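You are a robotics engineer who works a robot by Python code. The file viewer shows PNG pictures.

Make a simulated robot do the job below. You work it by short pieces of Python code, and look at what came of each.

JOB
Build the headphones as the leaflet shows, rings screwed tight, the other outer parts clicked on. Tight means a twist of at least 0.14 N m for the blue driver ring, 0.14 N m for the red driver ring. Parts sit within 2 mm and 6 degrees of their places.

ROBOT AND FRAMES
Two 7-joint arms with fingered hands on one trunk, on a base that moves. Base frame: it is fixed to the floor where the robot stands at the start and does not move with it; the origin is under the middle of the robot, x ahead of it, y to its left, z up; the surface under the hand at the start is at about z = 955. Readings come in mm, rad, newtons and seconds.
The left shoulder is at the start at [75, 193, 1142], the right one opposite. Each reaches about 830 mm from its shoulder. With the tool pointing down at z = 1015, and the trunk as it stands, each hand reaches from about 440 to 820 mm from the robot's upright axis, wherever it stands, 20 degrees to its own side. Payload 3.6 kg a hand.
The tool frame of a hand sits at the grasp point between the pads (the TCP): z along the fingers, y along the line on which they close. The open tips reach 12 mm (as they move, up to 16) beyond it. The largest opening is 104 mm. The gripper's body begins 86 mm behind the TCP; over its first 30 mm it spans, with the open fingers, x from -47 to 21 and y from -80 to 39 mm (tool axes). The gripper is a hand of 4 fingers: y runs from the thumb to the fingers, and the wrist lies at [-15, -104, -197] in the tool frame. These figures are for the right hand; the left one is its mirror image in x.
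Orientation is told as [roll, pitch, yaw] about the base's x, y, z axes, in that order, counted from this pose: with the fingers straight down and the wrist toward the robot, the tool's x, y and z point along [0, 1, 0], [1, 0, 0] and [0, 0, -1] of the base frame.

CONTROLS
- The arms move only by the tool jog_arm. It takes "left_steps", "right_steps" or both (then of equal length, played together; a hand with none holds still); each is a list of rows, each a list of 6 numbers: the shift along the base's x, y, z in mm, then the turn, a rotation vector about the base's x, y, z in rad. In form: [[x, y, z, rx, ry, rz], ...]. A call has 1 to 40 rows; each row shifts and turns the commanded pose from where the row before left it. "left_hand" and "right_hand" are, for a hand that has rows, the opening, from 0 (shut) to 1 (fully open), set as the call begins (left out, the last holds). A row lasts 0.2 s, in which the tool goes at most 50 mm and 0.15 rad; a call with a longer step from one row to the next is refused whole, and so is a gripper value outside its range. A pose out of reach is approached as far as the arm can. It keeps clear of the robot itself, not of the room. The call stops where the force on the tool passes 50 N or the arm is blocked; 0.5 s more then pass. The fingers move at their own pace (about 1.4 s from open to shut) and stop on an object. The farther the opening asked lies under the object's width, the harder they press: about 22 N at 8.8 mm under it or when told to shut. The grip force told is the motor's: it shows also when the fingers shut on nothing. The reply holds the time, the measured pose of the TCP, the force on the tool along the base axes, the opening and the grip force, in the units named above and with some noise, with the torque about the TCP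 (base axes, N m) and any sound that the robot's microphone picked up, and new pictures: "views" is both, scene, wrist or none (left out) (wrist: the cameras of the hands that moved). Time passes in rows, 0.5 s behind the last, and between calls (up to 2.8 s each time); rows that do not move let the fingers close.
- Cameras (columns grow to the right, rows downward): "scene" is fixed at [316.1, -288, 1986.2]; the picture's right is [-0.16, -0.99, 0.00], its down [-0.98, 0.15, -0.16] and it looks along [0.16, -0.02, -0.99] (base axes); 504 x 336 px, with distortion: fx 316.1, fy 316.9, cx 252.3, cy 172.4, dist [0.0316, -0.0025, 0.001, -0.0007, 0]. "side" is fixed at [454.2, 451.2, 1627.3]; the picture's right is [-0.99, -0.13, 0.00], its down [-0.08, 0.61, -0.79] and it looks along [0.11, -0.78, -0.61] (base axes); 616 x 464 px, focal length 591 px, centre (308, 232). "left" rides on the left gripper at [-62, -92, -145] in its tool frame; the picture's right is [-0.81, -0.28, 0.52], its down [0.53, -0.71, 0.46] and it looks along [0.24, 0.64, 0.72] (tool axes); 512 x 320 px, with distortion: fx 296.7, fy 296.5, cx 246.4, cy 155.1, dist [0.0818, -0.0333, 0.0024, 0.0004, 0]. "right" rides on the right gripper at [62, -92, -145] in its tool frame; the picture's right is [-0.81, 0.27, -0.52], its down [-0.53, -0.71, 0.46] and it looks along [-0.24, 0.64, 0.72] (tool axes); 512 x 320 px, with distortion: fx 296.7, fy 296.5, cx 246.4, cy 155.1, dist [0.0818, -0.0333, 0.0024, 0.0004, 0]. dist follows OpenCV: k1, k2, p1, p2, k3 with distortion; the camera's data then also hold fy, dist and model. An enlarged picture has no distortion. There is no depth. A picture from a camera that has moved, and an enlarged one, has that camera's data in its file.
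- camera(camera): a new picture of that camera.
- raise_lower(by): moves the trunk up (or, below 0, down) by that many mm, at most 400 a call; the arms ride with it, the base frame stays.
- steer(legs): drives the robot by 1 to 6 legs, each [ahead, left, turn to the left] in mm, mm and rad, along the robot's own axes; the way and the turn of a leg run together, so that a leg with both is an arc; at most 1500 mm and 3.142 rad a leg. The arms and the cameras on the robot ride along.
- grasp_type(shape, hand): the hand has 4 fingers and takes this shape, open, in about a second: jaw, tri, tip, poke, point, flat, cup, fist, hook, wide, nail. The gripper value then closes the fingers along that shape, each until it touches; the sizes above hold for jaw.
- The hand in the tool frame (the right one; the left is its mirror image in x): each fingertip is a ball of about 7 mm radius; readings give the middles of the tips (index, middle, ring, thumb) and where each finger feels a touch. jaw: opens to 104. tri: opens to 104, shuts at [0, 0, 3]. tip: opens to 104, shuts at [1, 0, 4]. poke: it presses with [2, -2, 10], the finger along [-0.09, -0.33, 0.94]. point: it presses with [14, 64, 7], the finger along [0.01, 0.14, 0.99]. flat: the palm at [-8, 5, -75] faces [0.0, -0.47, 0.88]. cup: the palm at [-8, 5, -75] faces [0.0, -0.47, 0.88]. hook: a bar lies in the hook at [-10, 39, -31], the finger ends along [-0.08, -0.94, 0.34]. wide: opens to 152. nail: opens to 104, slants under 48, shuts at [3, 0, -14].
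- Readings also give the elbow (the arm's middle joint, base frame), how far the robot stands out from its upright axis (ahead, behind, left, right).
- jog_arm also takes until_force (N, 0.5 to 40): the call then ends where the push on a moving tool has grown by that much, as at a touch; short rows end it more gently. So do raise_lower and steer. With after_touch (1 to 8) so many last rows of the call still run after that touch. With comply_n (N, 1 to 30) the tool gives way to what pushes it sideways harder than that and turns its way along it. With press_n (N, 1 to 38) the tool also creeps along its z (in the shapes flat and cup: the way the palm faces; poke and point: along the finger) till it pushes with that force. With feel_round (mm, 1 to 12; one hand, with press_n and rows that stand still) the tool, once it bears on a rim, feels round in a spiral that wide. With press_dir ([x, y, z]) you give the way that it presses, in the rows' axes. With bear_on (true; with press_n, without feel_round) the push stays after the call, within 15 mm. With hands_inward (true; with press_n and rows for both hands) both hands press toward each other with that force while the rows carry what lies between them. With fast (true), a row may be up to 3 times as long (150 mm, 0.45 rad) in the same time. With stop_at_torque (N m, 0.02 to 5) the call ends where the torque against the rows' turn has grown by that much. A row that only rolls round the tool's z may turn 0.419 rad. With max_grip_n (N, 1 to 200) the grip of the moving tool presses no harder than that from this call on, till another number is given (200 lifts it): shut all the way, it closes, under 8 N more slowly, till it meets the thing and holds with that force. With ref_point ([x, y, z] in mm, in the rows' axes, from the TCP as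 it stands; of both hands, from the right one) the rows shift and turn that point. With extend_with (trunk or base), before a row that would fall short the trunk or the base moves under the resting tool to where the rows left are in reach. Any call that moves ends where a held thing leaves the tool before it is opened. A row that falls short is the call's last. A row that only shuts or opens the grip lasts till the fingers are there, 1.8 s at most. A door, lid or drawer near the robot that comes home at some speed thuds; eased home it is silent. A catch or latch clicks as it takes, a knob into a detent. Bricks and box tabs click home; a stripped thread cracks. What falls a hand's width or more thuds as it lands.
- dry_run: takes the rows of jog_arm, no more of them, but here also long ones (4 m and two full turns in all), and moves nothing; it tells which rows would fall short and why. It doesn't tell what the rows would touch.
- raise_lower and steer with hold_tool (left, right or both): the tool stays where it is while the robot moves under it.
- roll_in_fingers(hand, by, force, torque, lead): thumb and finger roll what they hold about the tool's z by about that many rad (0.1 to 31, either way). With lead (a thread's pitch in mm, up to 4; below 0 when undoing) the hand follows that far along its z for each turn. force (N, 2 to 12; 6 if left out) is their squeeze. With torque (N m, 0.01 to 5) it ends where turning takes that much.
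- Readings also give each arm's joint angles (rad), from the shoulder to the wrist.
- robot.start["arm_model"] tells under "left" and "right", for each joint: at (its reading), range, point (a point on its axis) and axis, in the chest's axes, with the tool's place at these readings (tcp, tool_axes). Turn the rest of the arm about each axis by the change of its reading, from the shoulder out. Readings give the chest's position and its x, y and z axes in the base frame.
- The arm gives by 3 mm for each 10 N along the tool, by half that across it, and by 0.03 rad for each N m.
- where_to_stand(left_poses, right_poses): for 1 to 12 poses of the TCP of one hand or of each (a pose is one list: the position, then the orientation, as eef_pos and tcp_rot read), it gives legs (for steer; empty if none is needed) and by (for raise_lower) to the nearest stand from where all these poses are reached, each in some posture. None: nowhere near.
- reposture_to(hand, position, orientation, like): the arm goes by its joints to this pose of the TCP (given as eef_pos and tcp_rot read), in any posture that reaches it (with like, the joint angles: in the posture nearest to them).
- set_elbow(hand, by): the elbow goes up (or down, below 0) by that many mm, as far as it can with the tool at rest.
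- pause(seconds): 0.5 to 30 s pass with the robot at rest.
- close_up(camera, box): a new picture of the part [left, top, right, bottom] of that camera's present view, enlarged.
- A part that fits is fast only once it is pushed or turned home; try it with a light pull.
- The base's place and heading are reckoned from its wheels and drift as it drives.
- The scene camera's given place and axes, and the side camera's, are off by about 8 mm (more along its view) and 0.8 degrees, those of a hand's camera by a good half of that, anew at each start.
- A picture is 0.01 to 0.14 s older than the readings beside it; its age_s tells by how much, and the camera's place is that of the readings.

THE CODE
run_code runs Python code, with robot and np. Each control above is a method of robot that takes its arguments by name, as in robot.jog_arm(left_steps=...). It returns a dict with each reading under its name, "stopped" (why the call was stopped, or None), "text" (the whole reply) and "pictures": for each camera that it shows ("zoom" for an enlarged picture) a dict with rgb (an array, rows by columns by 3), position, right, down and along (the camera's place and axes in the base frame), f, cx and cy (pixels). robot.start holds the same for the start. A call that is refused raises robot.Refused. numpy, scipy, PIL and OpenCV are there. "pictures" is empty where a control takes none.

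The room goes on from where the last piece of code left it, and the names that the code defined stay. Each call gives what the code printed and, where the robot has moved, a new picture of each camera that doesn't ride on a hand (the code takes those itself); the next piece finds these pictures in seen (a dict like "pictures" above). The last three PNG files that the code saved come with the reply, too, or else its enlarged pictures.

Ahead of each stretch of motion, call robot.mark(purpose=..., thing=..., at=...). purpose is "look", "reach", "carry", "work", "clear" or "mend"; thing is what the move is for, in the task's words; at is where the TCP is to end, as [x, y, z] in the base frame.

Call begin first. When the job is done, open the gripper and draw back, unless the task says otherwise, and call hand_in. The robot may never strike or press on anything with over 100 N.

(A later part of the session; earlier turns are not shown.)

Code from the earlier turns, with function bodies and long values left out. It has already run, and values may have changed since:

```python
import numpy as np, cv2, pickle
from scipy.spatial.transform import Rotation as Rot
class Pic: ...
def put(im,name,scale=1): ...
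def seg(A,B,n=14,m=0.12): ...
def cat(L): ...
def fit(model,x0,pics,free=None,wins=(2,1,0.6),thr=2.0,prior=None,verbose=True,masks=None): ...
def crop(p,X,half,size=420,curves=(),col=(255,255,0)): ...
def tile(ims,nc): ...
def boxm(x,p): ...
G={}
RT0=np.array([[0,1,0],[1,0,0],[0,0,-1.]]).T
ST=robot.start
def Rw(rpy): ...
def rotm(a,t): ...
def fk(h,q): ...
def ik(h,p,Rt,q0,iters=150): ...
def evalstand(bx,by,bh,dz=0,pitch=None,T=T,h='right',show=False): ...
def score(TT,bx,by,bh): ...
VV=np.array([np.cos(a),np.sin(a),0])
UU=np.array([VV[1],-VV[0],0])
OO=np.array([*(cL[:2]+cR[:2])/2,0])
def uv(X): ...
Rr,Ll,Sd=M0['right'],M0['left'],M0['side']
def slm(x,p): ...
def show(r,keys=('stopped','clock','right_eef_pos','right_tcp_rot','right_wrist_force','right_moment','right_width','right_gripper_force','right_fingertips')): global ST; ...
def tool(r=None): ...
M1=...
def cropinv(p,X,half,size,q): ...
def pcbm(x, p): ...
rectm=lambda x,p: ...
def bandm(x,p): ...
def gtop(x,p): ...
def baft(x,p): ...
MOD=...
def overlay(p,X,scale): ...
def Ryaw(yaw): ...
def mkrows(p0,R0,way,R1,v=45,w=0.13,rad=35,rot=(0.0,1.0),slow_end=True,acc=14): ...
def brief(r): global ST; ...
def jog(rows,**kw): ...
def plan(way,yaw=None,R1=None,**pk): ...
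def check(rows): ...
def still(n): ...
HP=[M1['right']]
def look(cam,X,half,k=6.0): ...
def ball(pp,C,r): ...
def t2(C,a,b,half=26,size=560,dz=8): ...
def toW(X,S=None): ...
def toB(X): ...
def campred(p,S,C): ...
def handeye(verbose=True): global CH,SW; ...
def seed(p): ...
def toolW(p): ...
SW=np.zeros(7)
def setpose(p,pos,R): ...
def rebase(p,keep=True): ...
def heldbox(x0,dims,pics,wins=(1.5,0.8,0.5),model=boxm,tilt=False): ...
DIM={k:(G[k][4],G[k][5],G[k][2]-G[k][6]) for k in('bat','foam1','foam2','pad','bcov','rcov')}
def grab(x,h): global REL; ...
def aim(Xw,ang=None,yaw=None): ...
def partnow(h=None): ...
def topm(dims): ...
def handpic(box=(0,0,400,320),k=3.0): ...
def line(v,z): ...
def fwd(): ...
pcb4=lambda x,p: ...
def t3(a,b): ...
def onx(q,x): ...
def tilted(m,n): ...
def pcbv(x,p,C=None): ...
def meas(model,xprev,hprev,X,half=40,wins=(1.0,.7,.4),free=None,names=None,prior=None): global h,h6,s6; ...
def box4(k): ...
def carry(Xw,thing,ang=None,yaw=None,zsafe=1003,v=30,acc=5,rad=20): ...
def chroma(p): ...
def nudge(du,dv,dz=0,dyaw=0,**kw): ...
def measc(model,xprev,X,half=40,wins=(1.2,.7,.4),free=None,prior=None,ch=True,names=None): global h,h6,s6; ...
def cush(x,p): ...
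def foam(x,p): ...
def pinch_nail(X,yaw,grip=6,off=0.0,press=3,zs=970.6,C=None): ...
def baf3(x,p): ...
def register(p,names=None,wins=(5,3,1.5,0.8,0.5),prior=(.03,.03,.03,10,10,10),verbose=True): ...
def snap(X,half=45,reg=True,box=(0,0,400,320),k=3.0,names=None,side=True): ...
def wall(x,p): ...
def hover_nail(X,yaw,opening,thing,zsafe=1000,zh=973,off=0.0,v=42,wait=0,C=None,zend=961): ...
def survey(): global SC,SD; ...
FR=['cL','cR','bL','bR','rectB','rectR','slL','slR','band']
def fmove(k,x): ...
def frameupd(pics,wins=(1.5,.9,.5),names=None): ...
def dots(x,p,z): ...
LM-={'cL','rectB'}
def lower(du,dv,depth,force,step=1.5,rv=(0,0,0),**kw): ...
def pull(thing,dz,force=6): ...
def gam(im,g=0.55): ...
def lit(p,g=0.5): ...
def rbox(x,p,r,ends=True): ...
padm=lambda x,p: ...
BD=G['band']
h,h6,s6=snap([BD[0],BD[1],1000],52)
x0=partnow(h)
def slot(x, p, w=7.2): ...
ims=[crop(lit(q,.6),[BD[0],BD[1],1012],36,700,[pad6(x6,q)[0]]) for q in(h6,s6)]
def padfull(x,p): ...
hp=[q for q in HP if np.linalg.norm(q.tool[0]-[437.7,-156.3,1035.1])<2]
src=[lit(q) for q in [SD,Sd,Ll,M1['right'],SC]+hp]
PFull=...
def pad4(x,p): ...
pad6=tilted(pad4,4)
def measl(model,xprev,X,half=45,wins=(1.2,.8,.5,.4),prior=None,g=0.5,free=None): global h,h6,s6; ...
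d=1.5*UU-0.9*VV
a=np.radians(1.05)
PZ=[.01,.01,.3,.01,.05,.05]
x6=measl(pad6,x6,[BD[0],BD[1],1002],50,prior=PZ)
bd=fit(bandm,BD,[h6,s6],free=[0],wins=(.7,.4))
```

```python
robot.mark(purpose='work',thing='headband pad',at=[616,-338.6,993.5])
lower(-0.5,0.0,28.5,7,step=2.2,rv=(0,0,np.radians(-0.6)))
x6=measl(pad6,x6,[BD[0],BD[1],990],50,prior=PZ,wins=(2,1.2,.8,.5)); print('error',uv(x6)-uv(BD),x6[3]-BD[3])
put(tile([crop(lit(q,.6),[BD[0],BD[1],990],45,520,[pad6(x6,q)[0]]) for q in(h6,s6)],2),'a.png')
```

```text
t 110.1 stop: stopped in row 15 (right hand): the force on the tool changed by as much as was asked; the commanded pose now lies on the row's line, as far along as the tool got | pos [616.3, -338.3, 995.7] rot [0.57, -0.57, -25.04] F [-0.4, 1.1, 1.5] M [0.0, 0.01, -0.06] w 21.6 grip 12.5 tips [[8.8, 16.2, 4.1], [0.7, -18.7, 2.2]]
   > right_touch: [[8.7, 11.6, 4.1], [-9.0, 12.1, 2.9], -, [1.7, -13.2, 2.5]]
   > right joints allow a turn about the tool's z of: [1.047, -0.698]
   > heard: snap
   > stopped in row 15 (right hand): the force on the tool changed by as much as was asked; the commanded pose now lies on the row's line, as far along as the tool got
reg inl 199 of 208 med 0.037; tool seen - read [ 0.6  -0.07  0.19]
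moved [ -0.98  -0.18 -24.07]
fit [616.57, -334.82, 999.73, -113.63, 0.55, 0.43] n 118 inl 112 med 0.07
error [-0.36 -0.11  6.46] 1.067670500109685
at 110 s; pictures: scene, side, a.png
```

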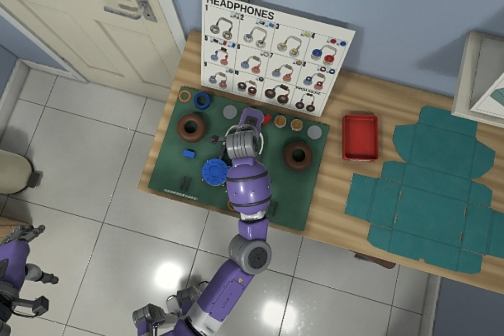

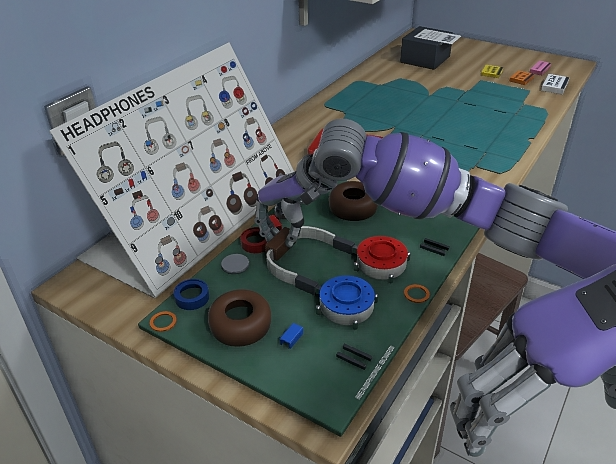

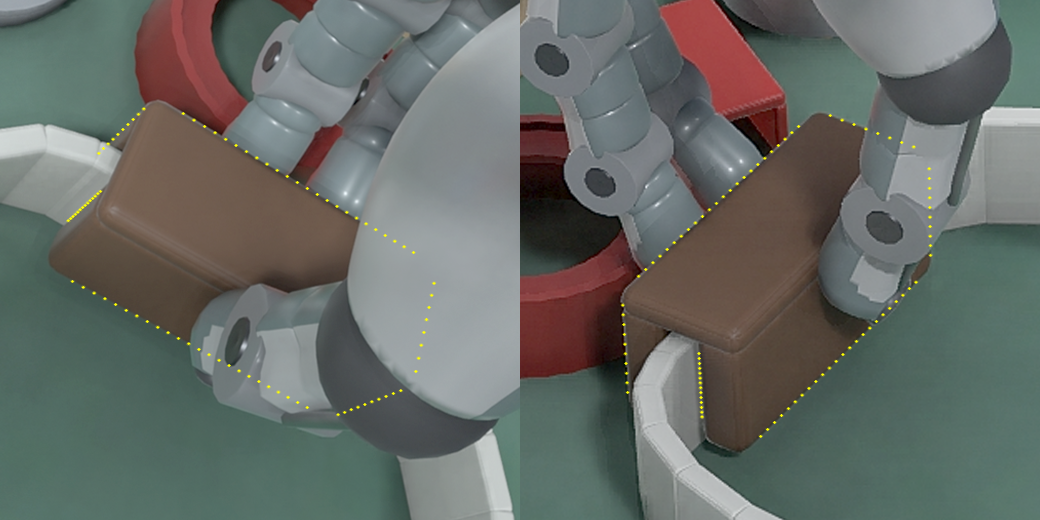

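```python
pull('headband pad',2.4,5)
s7=look('side',[BD[0],BD[1],990],45); xs=fit(pad6,x6,[lit(s7)],free=[2],wins=(1.2,.7,.4),thr=1.5); fit(bandm,BD,[s7],free=[2,6],wins=(1,.5))
G['pad']=x6[:4]; MOD['pad']=pad4; FR.append('pad'); LM.discard('band')
def covfull(x,p):
    r=0.6; X,T=rbox(x,p,r); keep=np.ones(len(X),bool); pos=p.pose()[0]; a=np.radians(x[3]); e=np.array([np.cos(a),np.sin(a),0]); C=np.array(x[:3]); sg=np.sign((pos-C)@e)
    keep[24:32]=(sg>0); keep[56:64]=(sg<0)
    return X[keep],T[keep]
s8=look('side',G['bcov'][:3],35); c8=look('scene',G['bcov'][:3],35)
G['bcov']=fit(covfull,[565.77,-135.4,983.5,-113.66,35.8,18,970.5],[lit(q,.7) for q in(s8,c8,Ll,Rr,M1['right'])],free=[0,1,2,3,4,5],wins=(1.2,.8,.4))
G['rcov']=fit(covfull,[642.6,-400.76,983.5,-55.61,35.8,18,970.6],[lit(q,.7) for q in(SD,SC,Rr,Sd)],free=[0,1,2,3,4,5],wins=(1.2,.8,.4)); MOD['bcov']=MOD['rcov']=covfull
put(tile([crop(lit(q,.7),G[k][:3]-[0,0,6],26,380,[covfull(G[k],q)[0]]) for k,qs in(('bcov',(s8,Rr,Ll)),('rcov',(SD,Rr,SC))) for q in qs],3),'a.png')
```

```text
t 111.3 stop: None | pos [614.6, -338.0, 996.9] rot [0.23, 0.0, -25.1] F [-0.3, 0.6, -0.4] M [-0.01, -0.02, -0.07] w 20.1 grip 12.1 tips [[8.8, 16.2, 4.1], [0.6, -19.0, 2.9]]
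   > right_mean force: [0.53, -0.64, -0.64]
   > right_touch: [[9.2, 11.3, 3.8], [-9.0, 11.7, 3.0], -, [0.7, -14.1, 2.9]]
   > right joints allow a turn about the tool's z of: [1.047, -0.698]
fit [616.57, -334.82, 998.86, -113.63, 0.55, 0.43] n 49 inl 43 med 0.05
fit [616.52, -335.2, 993.27, -114.7, 60.0, 4.51, 970.44] n 0 inl 0 med None
fit [566.18, -135.47, 983.32, -113.87, 35.57, 18.03, 970.5] n 239 inl 229 med 0.09
fit [642.7, -400.87, 983.48, -55.85, 35.11, 18.1, 970.6] n 242 inl 229 med 0.06
at 111 s; pictures: scene, side, a.png
```

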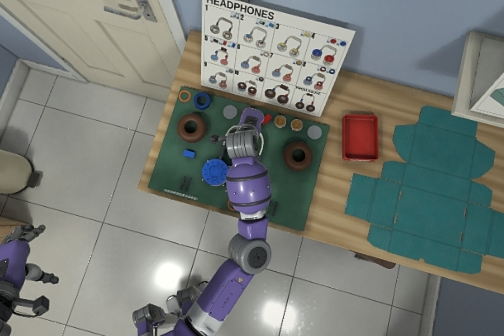

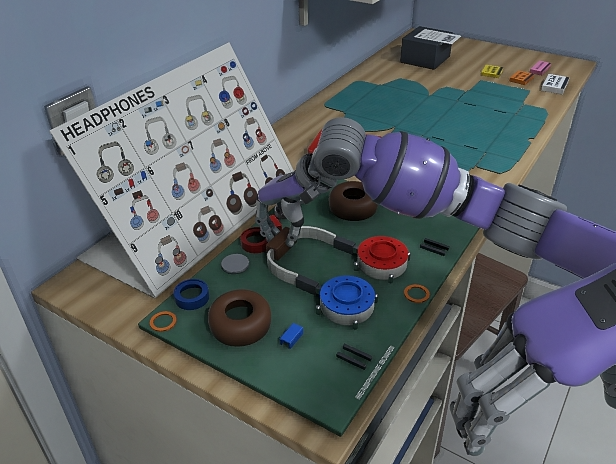

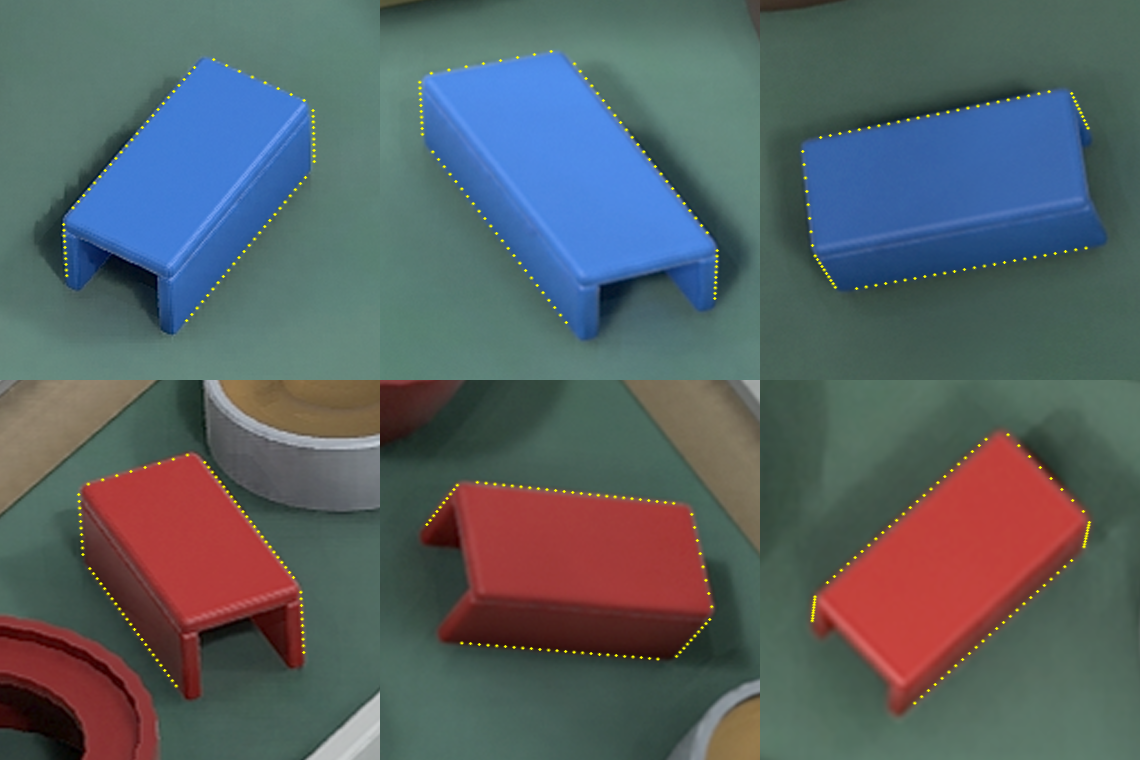

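```python
def hover(X,yaw,opening,thing,zsafe,zh,C=(0,-1.0,0),v=42,wait=2,zend=980,rad=22):
    p=tool()[0]; B=toB(X)-Ryaw(yaw).as_matrix()@RT0@np.array(C,float)
    rows=np.r_[still(wait),plan([[p[0],p[1],zsafe],[B[0],B[1],zsafe],[B[0],B[1],zh]],yaw,v=v,rad=rad,rot=(0.12,0.85),acc=7)]
    assert check(rows)
    robot.mark(purpose='reach',thing=thing,at=[B[0],B[1],zend]); jog(rows,right_hand=opening); return B
BC=G['bcov']; yaw=BC[3]+90-np.degrees(SW[5])
B=hover(BC[:3],yaw,0.29,'blue slider cover',1030,1001,C=(0,0.0,0))
c6=look('scene',OO+60*VV+[0,0,985],130); frameupd([c6])
h,h6,s6=snap(BC[:3],45)
tp,tR=toolW(h); print('cover in tool',((BC[:3]-tp)@tR).round(2),'cushion in tool',((G['cu1'][:3]-tp)@tR).round(1))
put(tile([crop(lit(q,.7),BC[:3]+[0,0,5],45,480,[covfull(BC,q)[0]]) for q in(h6,s6)]+[crop(lit(c6,.7),[BD[0],BD[1],990],55,480,[pad4(G['pad'],c6)[0]])],3),'a.png')
```

```text
14 rows: every row is in reach
t 115.3 stop: None | pos [567.3, -138.5, 1000.4] rot [-0.17, -0.11, -24.18] F [-0.5, -0.4, 1.0] M [0.0, 0.02, 0.01] w 30.0 grip 0.1 tips [[9.3, 21.6, 3.8], [-0.2, -24.0, 2.9]]
   > right joints allow a turn about the tool's z of: [1.745, -2.094]
fit [-0.92, 0.47, -0.05] n 381 inl 355 med 0.07
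cups at [-60.01  -0.55] [59.08 -1.01] angle -24.75
reg inl 272 of 273 med 0.033; tool seen - read [0.05 0.97 0.12]
cover in tool [-0.03 -1.71 19.34] cushion in tool [15.  81.4 41.7]
at 115 s; pictures: scene, side, a.png
```

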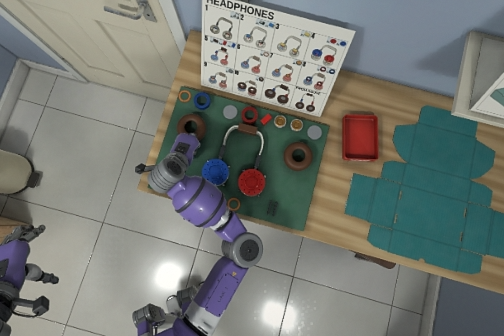

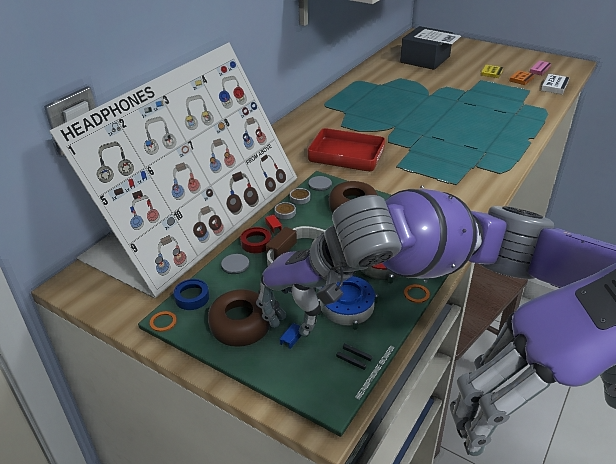

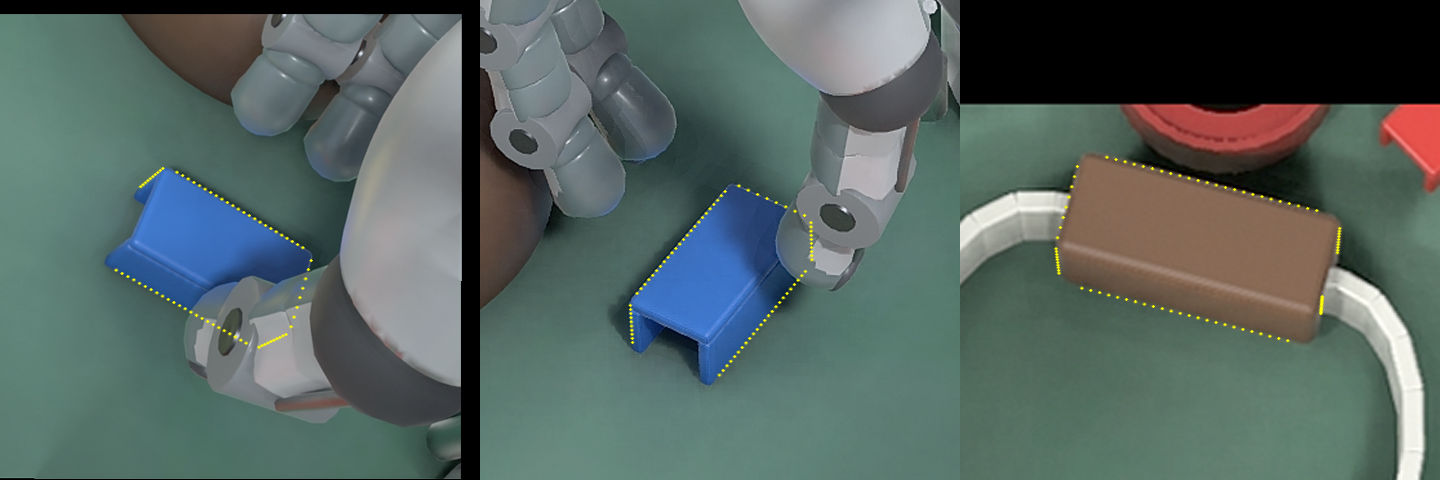

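```python
d=-2.0*fwd()
r=jog([[d[0]*.6,d[1]*.6,-1,0,0,0],[d[0]*.4,d[1]*.4,-3,0,0,0]]+[[0,0,-4.5,0,0,0]]*3+[[0,0,-2.3,0,0,0]],right_hand=0.245,until_force=3)
if r['right_eef_pos'][2]<983.5:
    jog(still(1),right_hand=0.0,max_grip_n=12); LM.discard('bcov')
h,h6,s6=snap(BC[:3],40)
def cov4(x,p): return covfull([x[0],x[1],x[2],x[3],35.35,18.05,x[2]-12.85],p)
cov6=tilted(cov4,4)
xb=fit(cov4,BC[:4],[lit(h6,.7),lit(s6,.7)],free=[0,1,3],wins=(2,1.2,.6)); grab(xb,h)
put(tile([crop(lit(q,.7),BC[:3],40,480,[cov4(xb,q)[0]]) for q in(h6,s6)],2),'a.png')
```

```text
t 117.0 stop: None | pos [566.4, -135.2, 980.9] rot [-0.06, -0.11, -24.18] F [0.0, 0.8, 0.4] M [0.01, -0.01, 0.01] w 24.3 grip 0.0 tips [[8.7, 20.1, 3.8], [-0.4, -21.1, 2.5]]
   > right joints allow a turn about the tool's z of: [1.745, -2.094]
t 118.3 stop: None | pos [566.4, -135.4, 981.0] rot [-0.06, -0.11, -24.18] F [-0.6, 0.6, 0.3] M [0.02, 0.0, -0.04] w 14.6 grip 12.3 tips [[8.8, 14.2, 3.4], [-0.4, -13.6, 2.8]]
   > right_mean force: [0.26, -0.01, -0.05]
   > right_touch: [[8.2, 8.4, 3.7], [-9.0, 8.8, 2.6], -, [-0.1, -8.7, 3.8]]
   > right joints allow a turn about the tool's z of: [1.745, -2.094]
reg inl 205 of 216 med 0.04; tool seen - read [-0.29 -1.18  0.22]
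fit [566.62, -135.84, 983.32, -114.37] n 86 inl 68 med 0.12
in tool [-0.54  0.4   0.17] -90.32
at 118 s; pictures: scene, side, a.png
```

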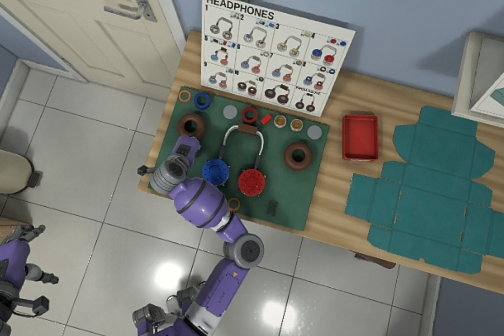

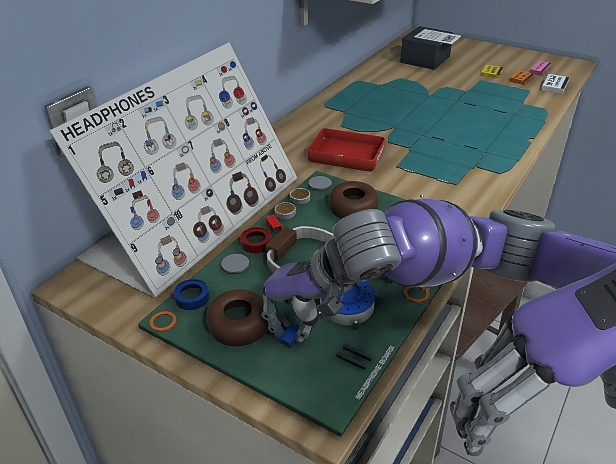

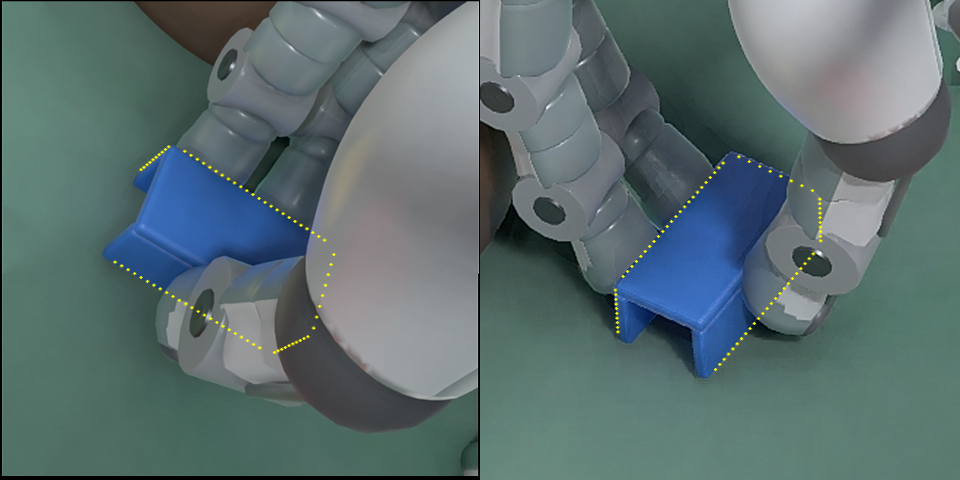

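```python
SL=G['slL']; print(SL,uv(SL))
def carry(Xw,thing,ang=None,yaw=None,zsafe=1003,v=30,acc=5,rad=20,rot=(0.15,0.85)):
    Tg,y=aim(Xw,ang,yaw); p=tool()[0]
    rows=plan([[p[0],p[1],zsafe],[Tg[0],Tg[1],zsafe],Tg],y,v=v,rad=rad,rot=rot,acc=acc)
    assert check(rows)
    robot.mark(purpose='carry',thing=thing,at=Tg.tolist()); return jog(rows)
carry([SL[0],SL[1],1007.5],'blue slider cover',ang=SL[3],zsafe=1026,v=35,acc=7,rot=(0.2,0.92))
h,h6,s6=snap([SL[0],SL[1],995],38)
x0=partnow(h); x6=fit(cov6,[*x0,0,0],[lit(h6,.7),lit(s6,.7)],wins=(1.5,1,.6,.4),prior=PZ); print('expected',x0.round(2),'error',uv(x6)-uv(SL),x6[3]-SL[3])
put(tile([crop(lit(q,.7),[SL[0],SL[1],995],36,600,[cov6(x6,q)[0],boxm(SL,q)[0]]) for q in(h6,s6)],2),'a.png')
```

```text
[ 558.36025748 -242.73578992  988.4852373   -24.75744919   37.9991014
   12.38968051  970.8787119 ] [-59.87  73.   988.49]
18 rows: every row is in reach
t 122.3 stop: None | pos [555.7, -245.9, 1005.7] rot [0.06, -0.11, 65.26] F [1.1, -0.2, -0.3] M [0.02, -0.01, -0.01] w 14.0 grip 12.2 tips [[8.8, 14.2, 3.4], [-0.4, -13.6, 2.8]]
   > right_touch: [[8.2, 9.0, 4.0], [-9.2, 9.1, 3.5], -, [-0.1, -9.2, 2.1]]
   > right joints allow a turn about the tool's z of: [3.316, -0.175]
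reg inl 6 of 9 med 0.15; TOO FEW, kept the readings; tool seen - read [-0.  0.  0.]
fit [556.54, -244.33, 1007.15, -25.66, -3.48, 3.9] n 36 inl 34 med 0.07
expected [ 557.17 -243.69 1007.72  -24.88] error [ 2.21 -0.99 18.66] -0.9005448413401673
at 122 s; pictures: scene, side, a.png
```

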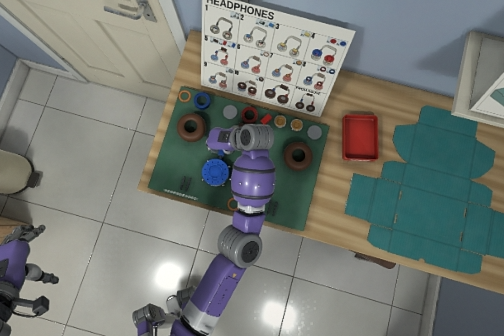

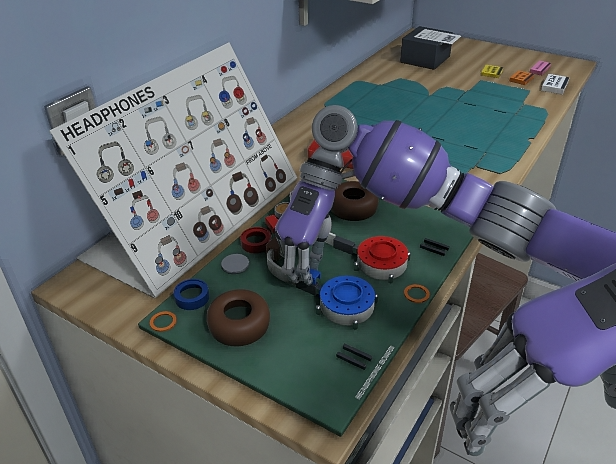

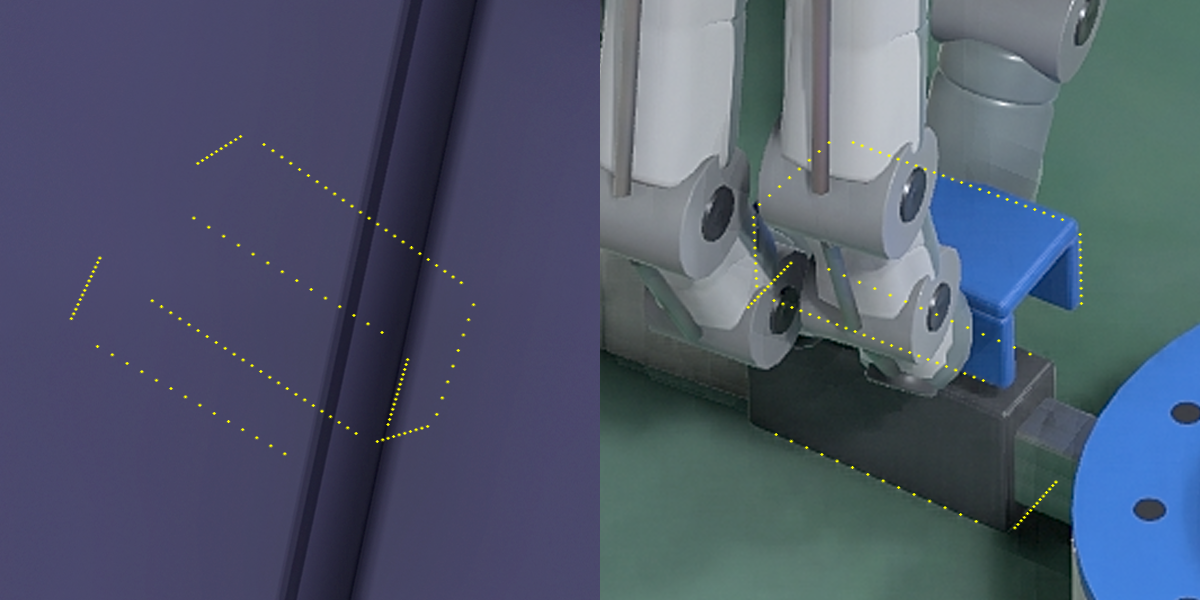

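```python
print(ST['right_joint angles'],ST['right_elbow'])
c6=look('scene',[SL[0],SL[1],1000],45)
im=np.zeros((600,600,3),np.uint8); a=cv2.resize(h.rgb,(600,480)); im[:480]=a
put(tile([im,crop(lit(c6,.7),[SL[0],SL[1],1000],45,600,[cov6([*x0,0,0],c6)[0]])],2),'a.png')
```

```text
[1.848, 0.997, -0.59, 0.723, 1.511, -1.747, -1.199] [264.6, -261.2, 1117.9]
at 122 s; pictures: a.png
```

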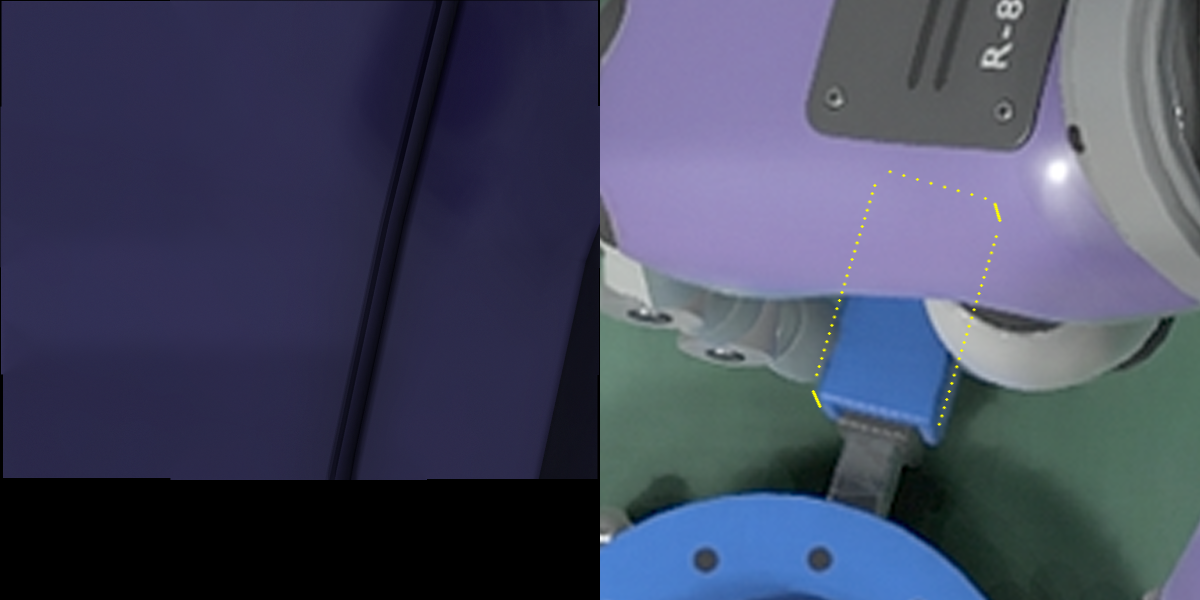

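```python
def covend(x,p,ln=14):
    """near end of a cover whose long axis points along x[3] (away from the robot)"""
    a=np.radians(x[3]); e=np.array([np.cos(a),np.sin(a),0]); g=np.array([-e[1],e[0],0]); Z=np.array([0,0,1.]); E=np.array(x[:3])-e*(35.35/2-.15); w=8.87; H=12.7; t=2.15; pos=p.pose()[0]; L=[]
    s=np.sign((pos-E)@g)   # the side that faces the camera
    L+=[seg(E-s*g*w-.15*Z,E-s*g*w+e*ln-.15*Z,16,.1),seg(E+s*g*w-H*Z,E+s*g*w+e*(ln if p.name=='scene' else 5)-H*Z,12 if p.name=='scene' else 5,.1)]
    L+=[seg(E-g*5.5-2.3*Z,E+g*5.5-2.3*Z,12,0)]
    if p.name=='side':
        L+=[seg(E-s*g*w-2*Z,E-s*g*w-H*Z,12),seg(E+s*g*(w-t)-4*Z,E+s*g*(w-t)-H*Z,10),seg(E-s*g*(w-t)-H*Z+e*1,E-s*g*(w-t)-H*Z+e*6,6,0)]
    else: L+=[seg(E-s*g*w-3*Z,E-s*g*w-H*Z,5)]
    return cat(L)
xb=fit(covend,[556.6,-244.4,1007.3,x0[3]],[lit(c6,.7),lit(s6,.7)],free=[0,1,2],wins=(1.3,.9,.6)); print('error',uv(xb)-uv(SL))
def slend(x,p):
    X,T=boxm(x,p); k=(X-np.array(x[:3]))@VV<6; return X[k],T[k]
s7=look('side',[SL[0],SL[1],995],36)
sl=fit(lambda x,p:boxm(x,p),SL,[lit(s7,.7)],free=[0,1],wins=(.8,.5)); print('slider',uv(sl)-uv(SL))
c7=look('scene',OO+[0,0,995],105); frameupd([c7,look('side',OO+[0,0,995],100)],names=['rbaf','bbaf','slR']); SL=G['slL']; print('error',uv(xb)-uv(SL))
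put(tile([crop(lit(q,.7),xb[:3]-14*VV-[0,0,10],22,600,[covend(xb,q)[0]]) for q in(c6,s6)],2),'a.png')
```

```text
fit [556.3, -244.39, 1007.76, -24.88] n 88 inl 81 med 0.16
error [ 2.35 -1.18 19.27]
fit [558.6, -242.74, 988.49, -24.76, 38.0, 12.39, 970.88] n 34 inl 29 med 0.02
slider [-0.1   0.22  0.  ]
fit [0.17, -0.05, 0.02] n 477 inl 454 med 0.06
cups at [-60.03  -0.38] [59.06 -0.82] angle -24.74
error [ 2.4  -1.34 19.27]
at 122 s; pictures: a.png
```

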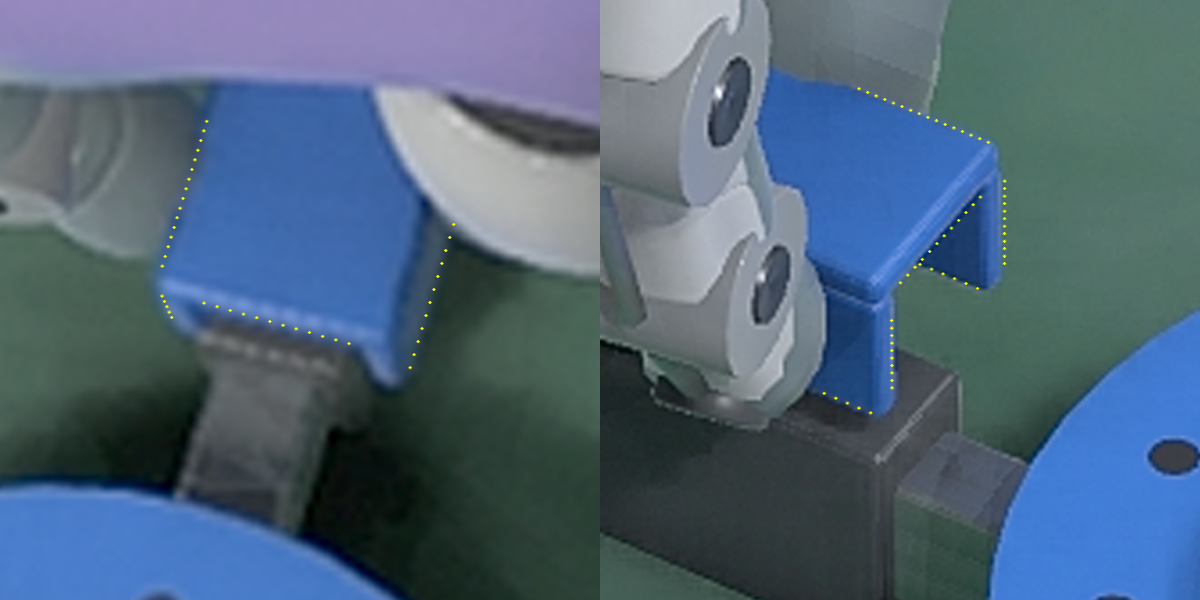

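```python
p0=tool()[0]
def down(du,dv,dz,dyaw=0):
    d=du*UU+dv*VV; a=np.radians(dyaw)
    return jog([[d[0]*.6,d[1]*.6,dz*.3,0,0,a*.6],[d[0]*.4,d[1]*.4,dz*.45,0,0,a*.4],[0,0,dz*.25,0,0,0],[0]*6])
down(-2.3,1.3,-3.8)
def fixed(xprev,p0,X,half=30):
    global c6,s6
    c6=look('scene',X,half+10); s6=look('side',X,half); x=np.array(xprev,float); x[:3]+=tool()[0]-p0
    return fit(covend,x,[lit(c6,.7),lit(s6,.7)],free=[0,1,2],wins=(1.3,.9,.6))
xb=fixed(xb,p0,[SL[0],SL[1],997]); print('error',uv(xb)-uv(SL))
put(tile([crop(lit(q,.7),xb[:3]-14*VV-[0,0,10],22,480,[covend(xb,q)[0]]) for q in(c6,s6)],2),'a.png')
```

```text
t 123.2 stop: None | pos [559.2, -244.3, 1002.0] rot [0.17, -0.17, 65.26] F [0.5, 0.0, 0.2] M [-0.04, 0.02, -0.01] w 14.0 grip 11.9 tips [[8.8, 14.2, 3.4], [-0.4, -13.6, 2.8]]
   > right_touch: [[8.3, 8.8, 3.9], [-8.8, 8.6, 3.3], -, [-0.5, -9.7, 3.1]]
   > right joints allow a turn about the tool's z of: [3.316, -0.175]
fit [559.14, -242.89, 1004.16, -24.88] n 80 inl 64 med 0.06
error [-0.14  0.61 15.67]
at 123 s; pictures: scene, side, a.png
```

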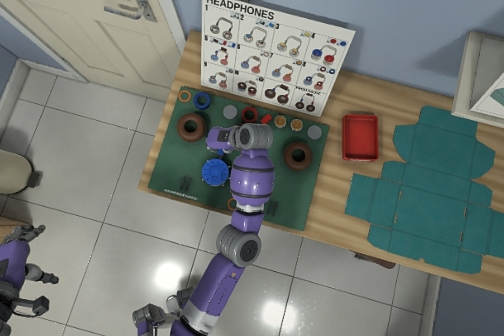

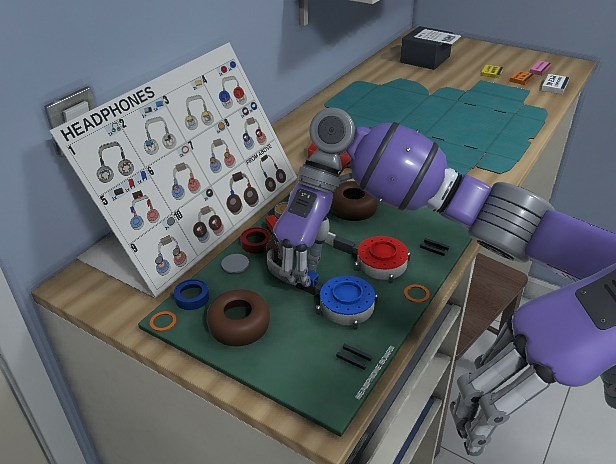

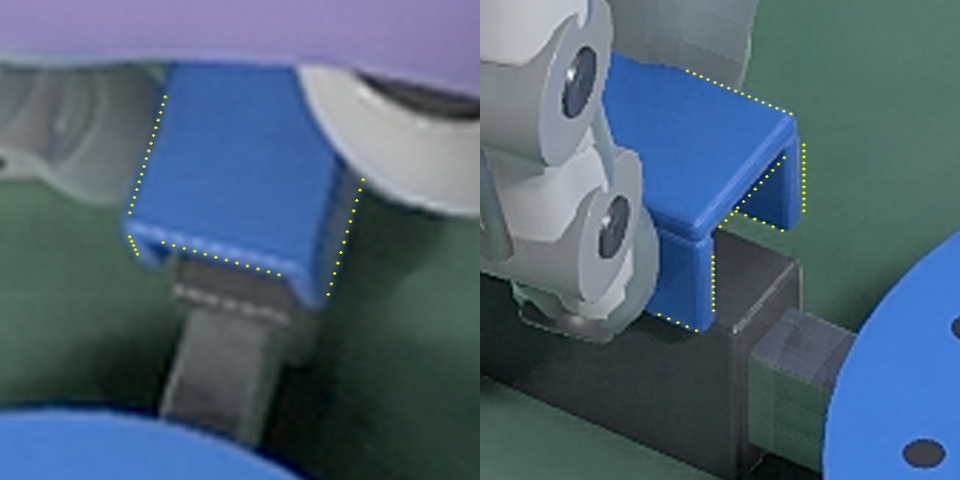

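```python
p0=tool()[0]
robot.mark(purpose='work',thing='blue slider cover',at=[558.6,-244.1,988.8])
lower(0.1,-0.7,15.5,7,step=1.8)
xb=fixed(xb,p0,[SL[0],SL[1],990]); print('error',uv(xb)-uv(SL))
put(tile([crop(lit(q,.7),xb[:3]-8*VV-[0,0,8],28,480,[covend(xb,q)[0]]) for q in(c6,s6)],2),'a.png')
```

```text
t 125.7 stop: None | pos [556.2, -243.7, 988.3] rot [0.06, -0.23, 65.26] F [-0.9, 0.7, 3.5] M [0.01, -0.03, 0.0] w 14.0 grip 12.0 tips [[8.8, 14.2, 3.4], [-0.4, -13.6, 2.8]]
   > right_touch: [[8.1, 8.9, 3.7], [-8.6, 8.5, 3.3], -, [0.3, -9.2, 3.0]]
   > right joints allow a turn about the tool's z of: [3.316, -0.175]
   > heard: snap
fit [556.03, -241.73, 990.5, -24.88] n 41 inl 37 med 0.12
error [ 0.1  -2.7   2.01]
at 126 s; pictures: scene, side, a.png
```

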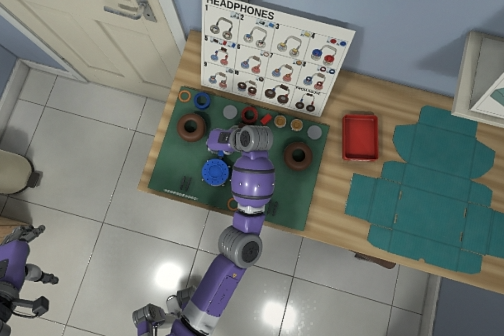

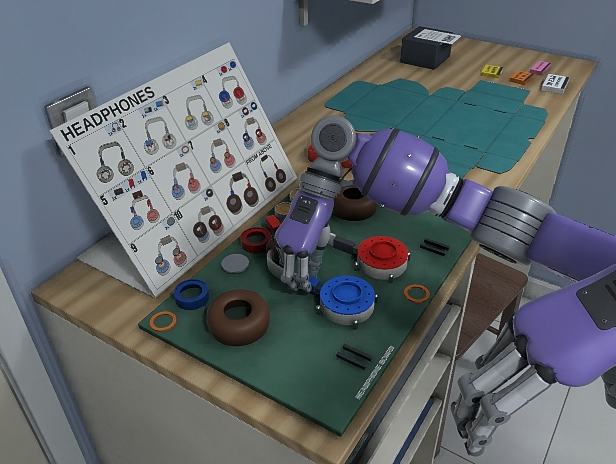

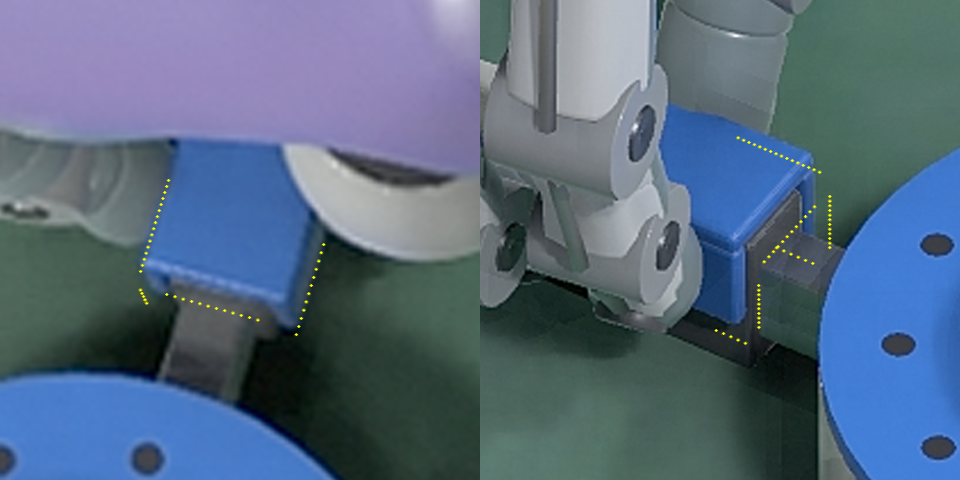

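```python
pull('blue slider cover',2.8,7)
p=tool()[0]
rr=np.r_[still(2),plan([[p[0],p[1],1010],[p[0]-8,p[1]-30,1040]],50,v=18,rad=12,rot=(0.45,1),acc=6)]; n=len(rr)
w=np.sin(np.linspace(0,np.pi,n+2)[1:-1]); w/=w.sum(); ll=np.c_[np.outer(w,[-70,60,-70]),np.zeros((n,3))]
r=robot.dry_run(right_steps=rr.round(4).tolist(),left_steps=ll.round(4).tolist()); print(r['text'].split('\n')[0])
if r['text'].startswith('every'):
    robot.mark(purpose='clear',thing='blue slider cover',at=[p[0]-8,p[1]-30,1040])
    jog(rr,left_steps=ll.round(4).tolist(),right_hand=0.25)
    robot.mark(purpose='reach',thing='red slider cover',at=[p[0]+87,p[1]-61,1040])
    show(robot.steer(legs=[[85,-52,0]]))
```

```text
t 126.9 stop: None | pos [556.4, -243.7, 988.4] rot [0.17, -0.17, 65.26] F [-2.8, -0.2, 1.1] M [0.05, 0.0, 0.0] w 13.9 grip 12.4 tips [[8.8, 14.2, 3.4], [-0.4, -13.6, 2.8]]
   > right_mean force: [-2.01, 0.35, 2.18]
   > right_touch: [[7.8, 9.2, 4.4], [-8.8, 9.3, 2.9], -, [-0.6, -8.8, 2.6]]
   > right joints allow a turn about the tool's z of: [3.316, -0.175]
left hand would fall short: row 2, 3, 4, 5, 6, 7, 8, 9 (row 2: the arm would meet the robot's body; short by 11.0 mm and 0.0 rad; another posture of the arm reaches the last pose; with extend_with the robot looks for a place from which the rows are in reach)
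at 127 s; pictures: scene, side
```

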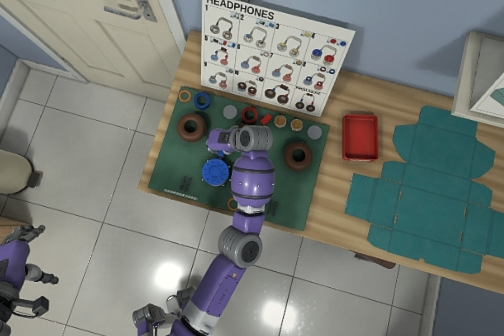

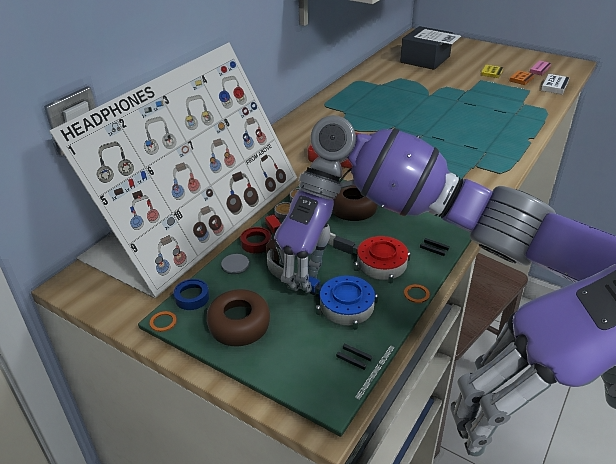

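```python
pull('blue slider cover',2.4,4)
sp=Pic('side',robot.start['pictures']['side'])
for dl in([-20,150,-100],[0,200,-120],[-40,220,-100],[-60,260,-120],[0,100,-150]):
    ll=np.c_[np.outer(w,dl),np.zeros((n,3))]
    t=robot.dry_run(left_steps=ll.round(4).tolist())['text'].split('\n')[0]
    T_=np.array(ST['left_eef_pos'])+dl+[95,-31,0]
    print(dl,t[:110],sp.proj(np.array([T_+[58,14,0],T_+[40,10,90],T_+[-100,-25,200]])).round(0).tolist())
```

```text
t 128.1 stop: None | pos [557.7, -245.0, 989.9] rot [0.17, -0.17, 65.26] F [1.0, -0.4, -1.6] M [0.02, -0.01, -0.02] w 13.7 grip 12.1 tips [[8.8, 14.2, 3.4], [-0.4, -13.6, 2.8]]
   > right_mean force: [-0.23, -0.3, -1.84]
   > right_touch: [[8.0, 8.7, 3.5], [-8.5, 8.6, 3.6], -, [0.1, -8.8, 2.8]]
   > right joints allow a turn about the tool's z of: [3.316, -0.175]
[-20, 150, -100] every row is in reach [[345.0, 633.0], [380.0, 574.0], [672.0, 445.0]]
[0, 200, -120] every row is in reach [[307.0, 727.0], [338.0, 679.0], [648.0, 559.0]]
[-40, 220, -100] every row is in reach [[369.0, 771.0], [414.0, 726.0], [783.0, 601.0]]
[-60, 260, -120] every row is in reach [[399.0, 880.0], [453.0, 852.0], [868.0, 747.0]]
[0, 100, -150] every row is in reach [[325.0, 583.0], [351.0, 527.0], [582.0, 416.0]]
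at 128 s; pictures: scene, side
```

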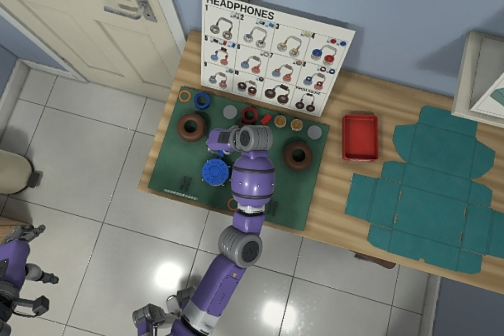

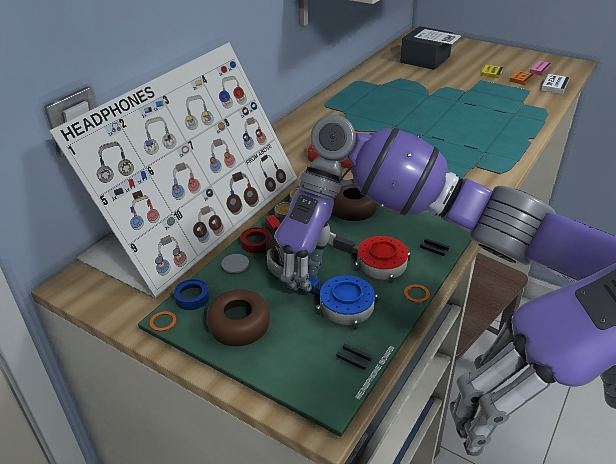

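```python
p=tool()[0]
rr=np.r_[still(2),plan([[p[0],p[1],1012],[p[0]-8,p[1]-40,1040]],48,v=18,rad=12,rot=(0.45,1),acc=6)]; n=len(rr)
w=np.sin(np.linspace(0,np.pi,n+2)[1:-1]); w/=w.sum(); ll=np.c_[np.outer(w,[-10,110,-110]),np.zeros((n,3))]
r=robot.dry_run(right_steps=rr.round(4).tolist(),left_steps=ll.round(4).tolist()); print(r['text'].split('\n')[0])
if r['text'].startswith('every'):
    robot.mark(purpose='clear',thing='blue slider cover',at=[p[0]-8,p[1]-40,1040])
    jog(rr,left_steps=ll.round(4).tolist(),right_hand=0.25)
    robot.mark(purpose='reach',thing='red slider cover',at=[p[0]+87,p[1]-71,1040])
    show(robot.steer(legs=[[85,-52,0]]))
    h=seed(handpic()); put(h.rgb,'a.png',0.6)
```

```text
every row is in reach
t 130.3 stop: None | pos [551.3, -284.3, 1040.4] rot [0.11, 0.4, 48.07] F [0.0, 0.0, 0.4] M [0.0, -0.02, -0.02] w 24.1 grip 0.1 tips [[9.5, 20.4, 4.6], [0.3, -20.7, 3.1]]
   > left joints allow a turn about the tool's z of: [3.491, -1.745]
   > right joints allow a turn about the tool's z of: [2.967, -0.175]
clock: 131.8
left_eef_pos: [406.6, 237.9, 1141.3]
left_tcp_rot: [0.0, 0.003, 0.238]
left_wrist_force: [0.0, -0.2, -0.2]
left_moment: [-0.03, 0.03, 0.02]
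left_width: 103.6
left_gripper_force: 0.1
left_shape: jaw
left_fingertips: [[-6.5, 58.3, 2.3], [11.5, 58.7, 3.6], [28.2, 60.5, -0.7], [0.1, -59.4, 2.7]]
left_joint angles: [2.553, 0.623, -1.332, 2.122, 1.504, -1.759, 1.475]
left_elbow: [223.8, 496.0, 1261.4]
right_eef_pos: [645.9, -315.9, 1040.0]
right_tcp_rot: [-0.002, 0.003, 0.836]
right_wrist_force: [0.2, 0.5, -1.2]
right_moment: [0.02, 0.03, 0.0]
right_width: 24.1
right_gripper_force: 0.0
right_shape: tri
right_fingertips: [[9.5, 20.4, 4.6], [-8.3, 20.1, 3.6], [-25.3, -8.2, -55.6], [0.3, -20.7, 3.1]]
right_joint angles: [1.862, 1.119, -0.613, 0.846, 1.504, -1.663, -0.916]
right_elbow: [332.2, -317.4, 1126.9]
trunk travel left (down, up): [-373.0, 163.0]
robot x, y, heading: [0.6, 82.3, 0.242]
stands out: [590.0, 266.0, 418.0, 665.0]
chest position: [58.1, 94.4, 1149.9]
chest axes: [[0.8392, 0.2046, -0.5038], [-0.2366, 0.9716, 0.0003], [0.4896, 0.119, 0.8638]]
at 132 s; pictures: scene, side, a.png
```

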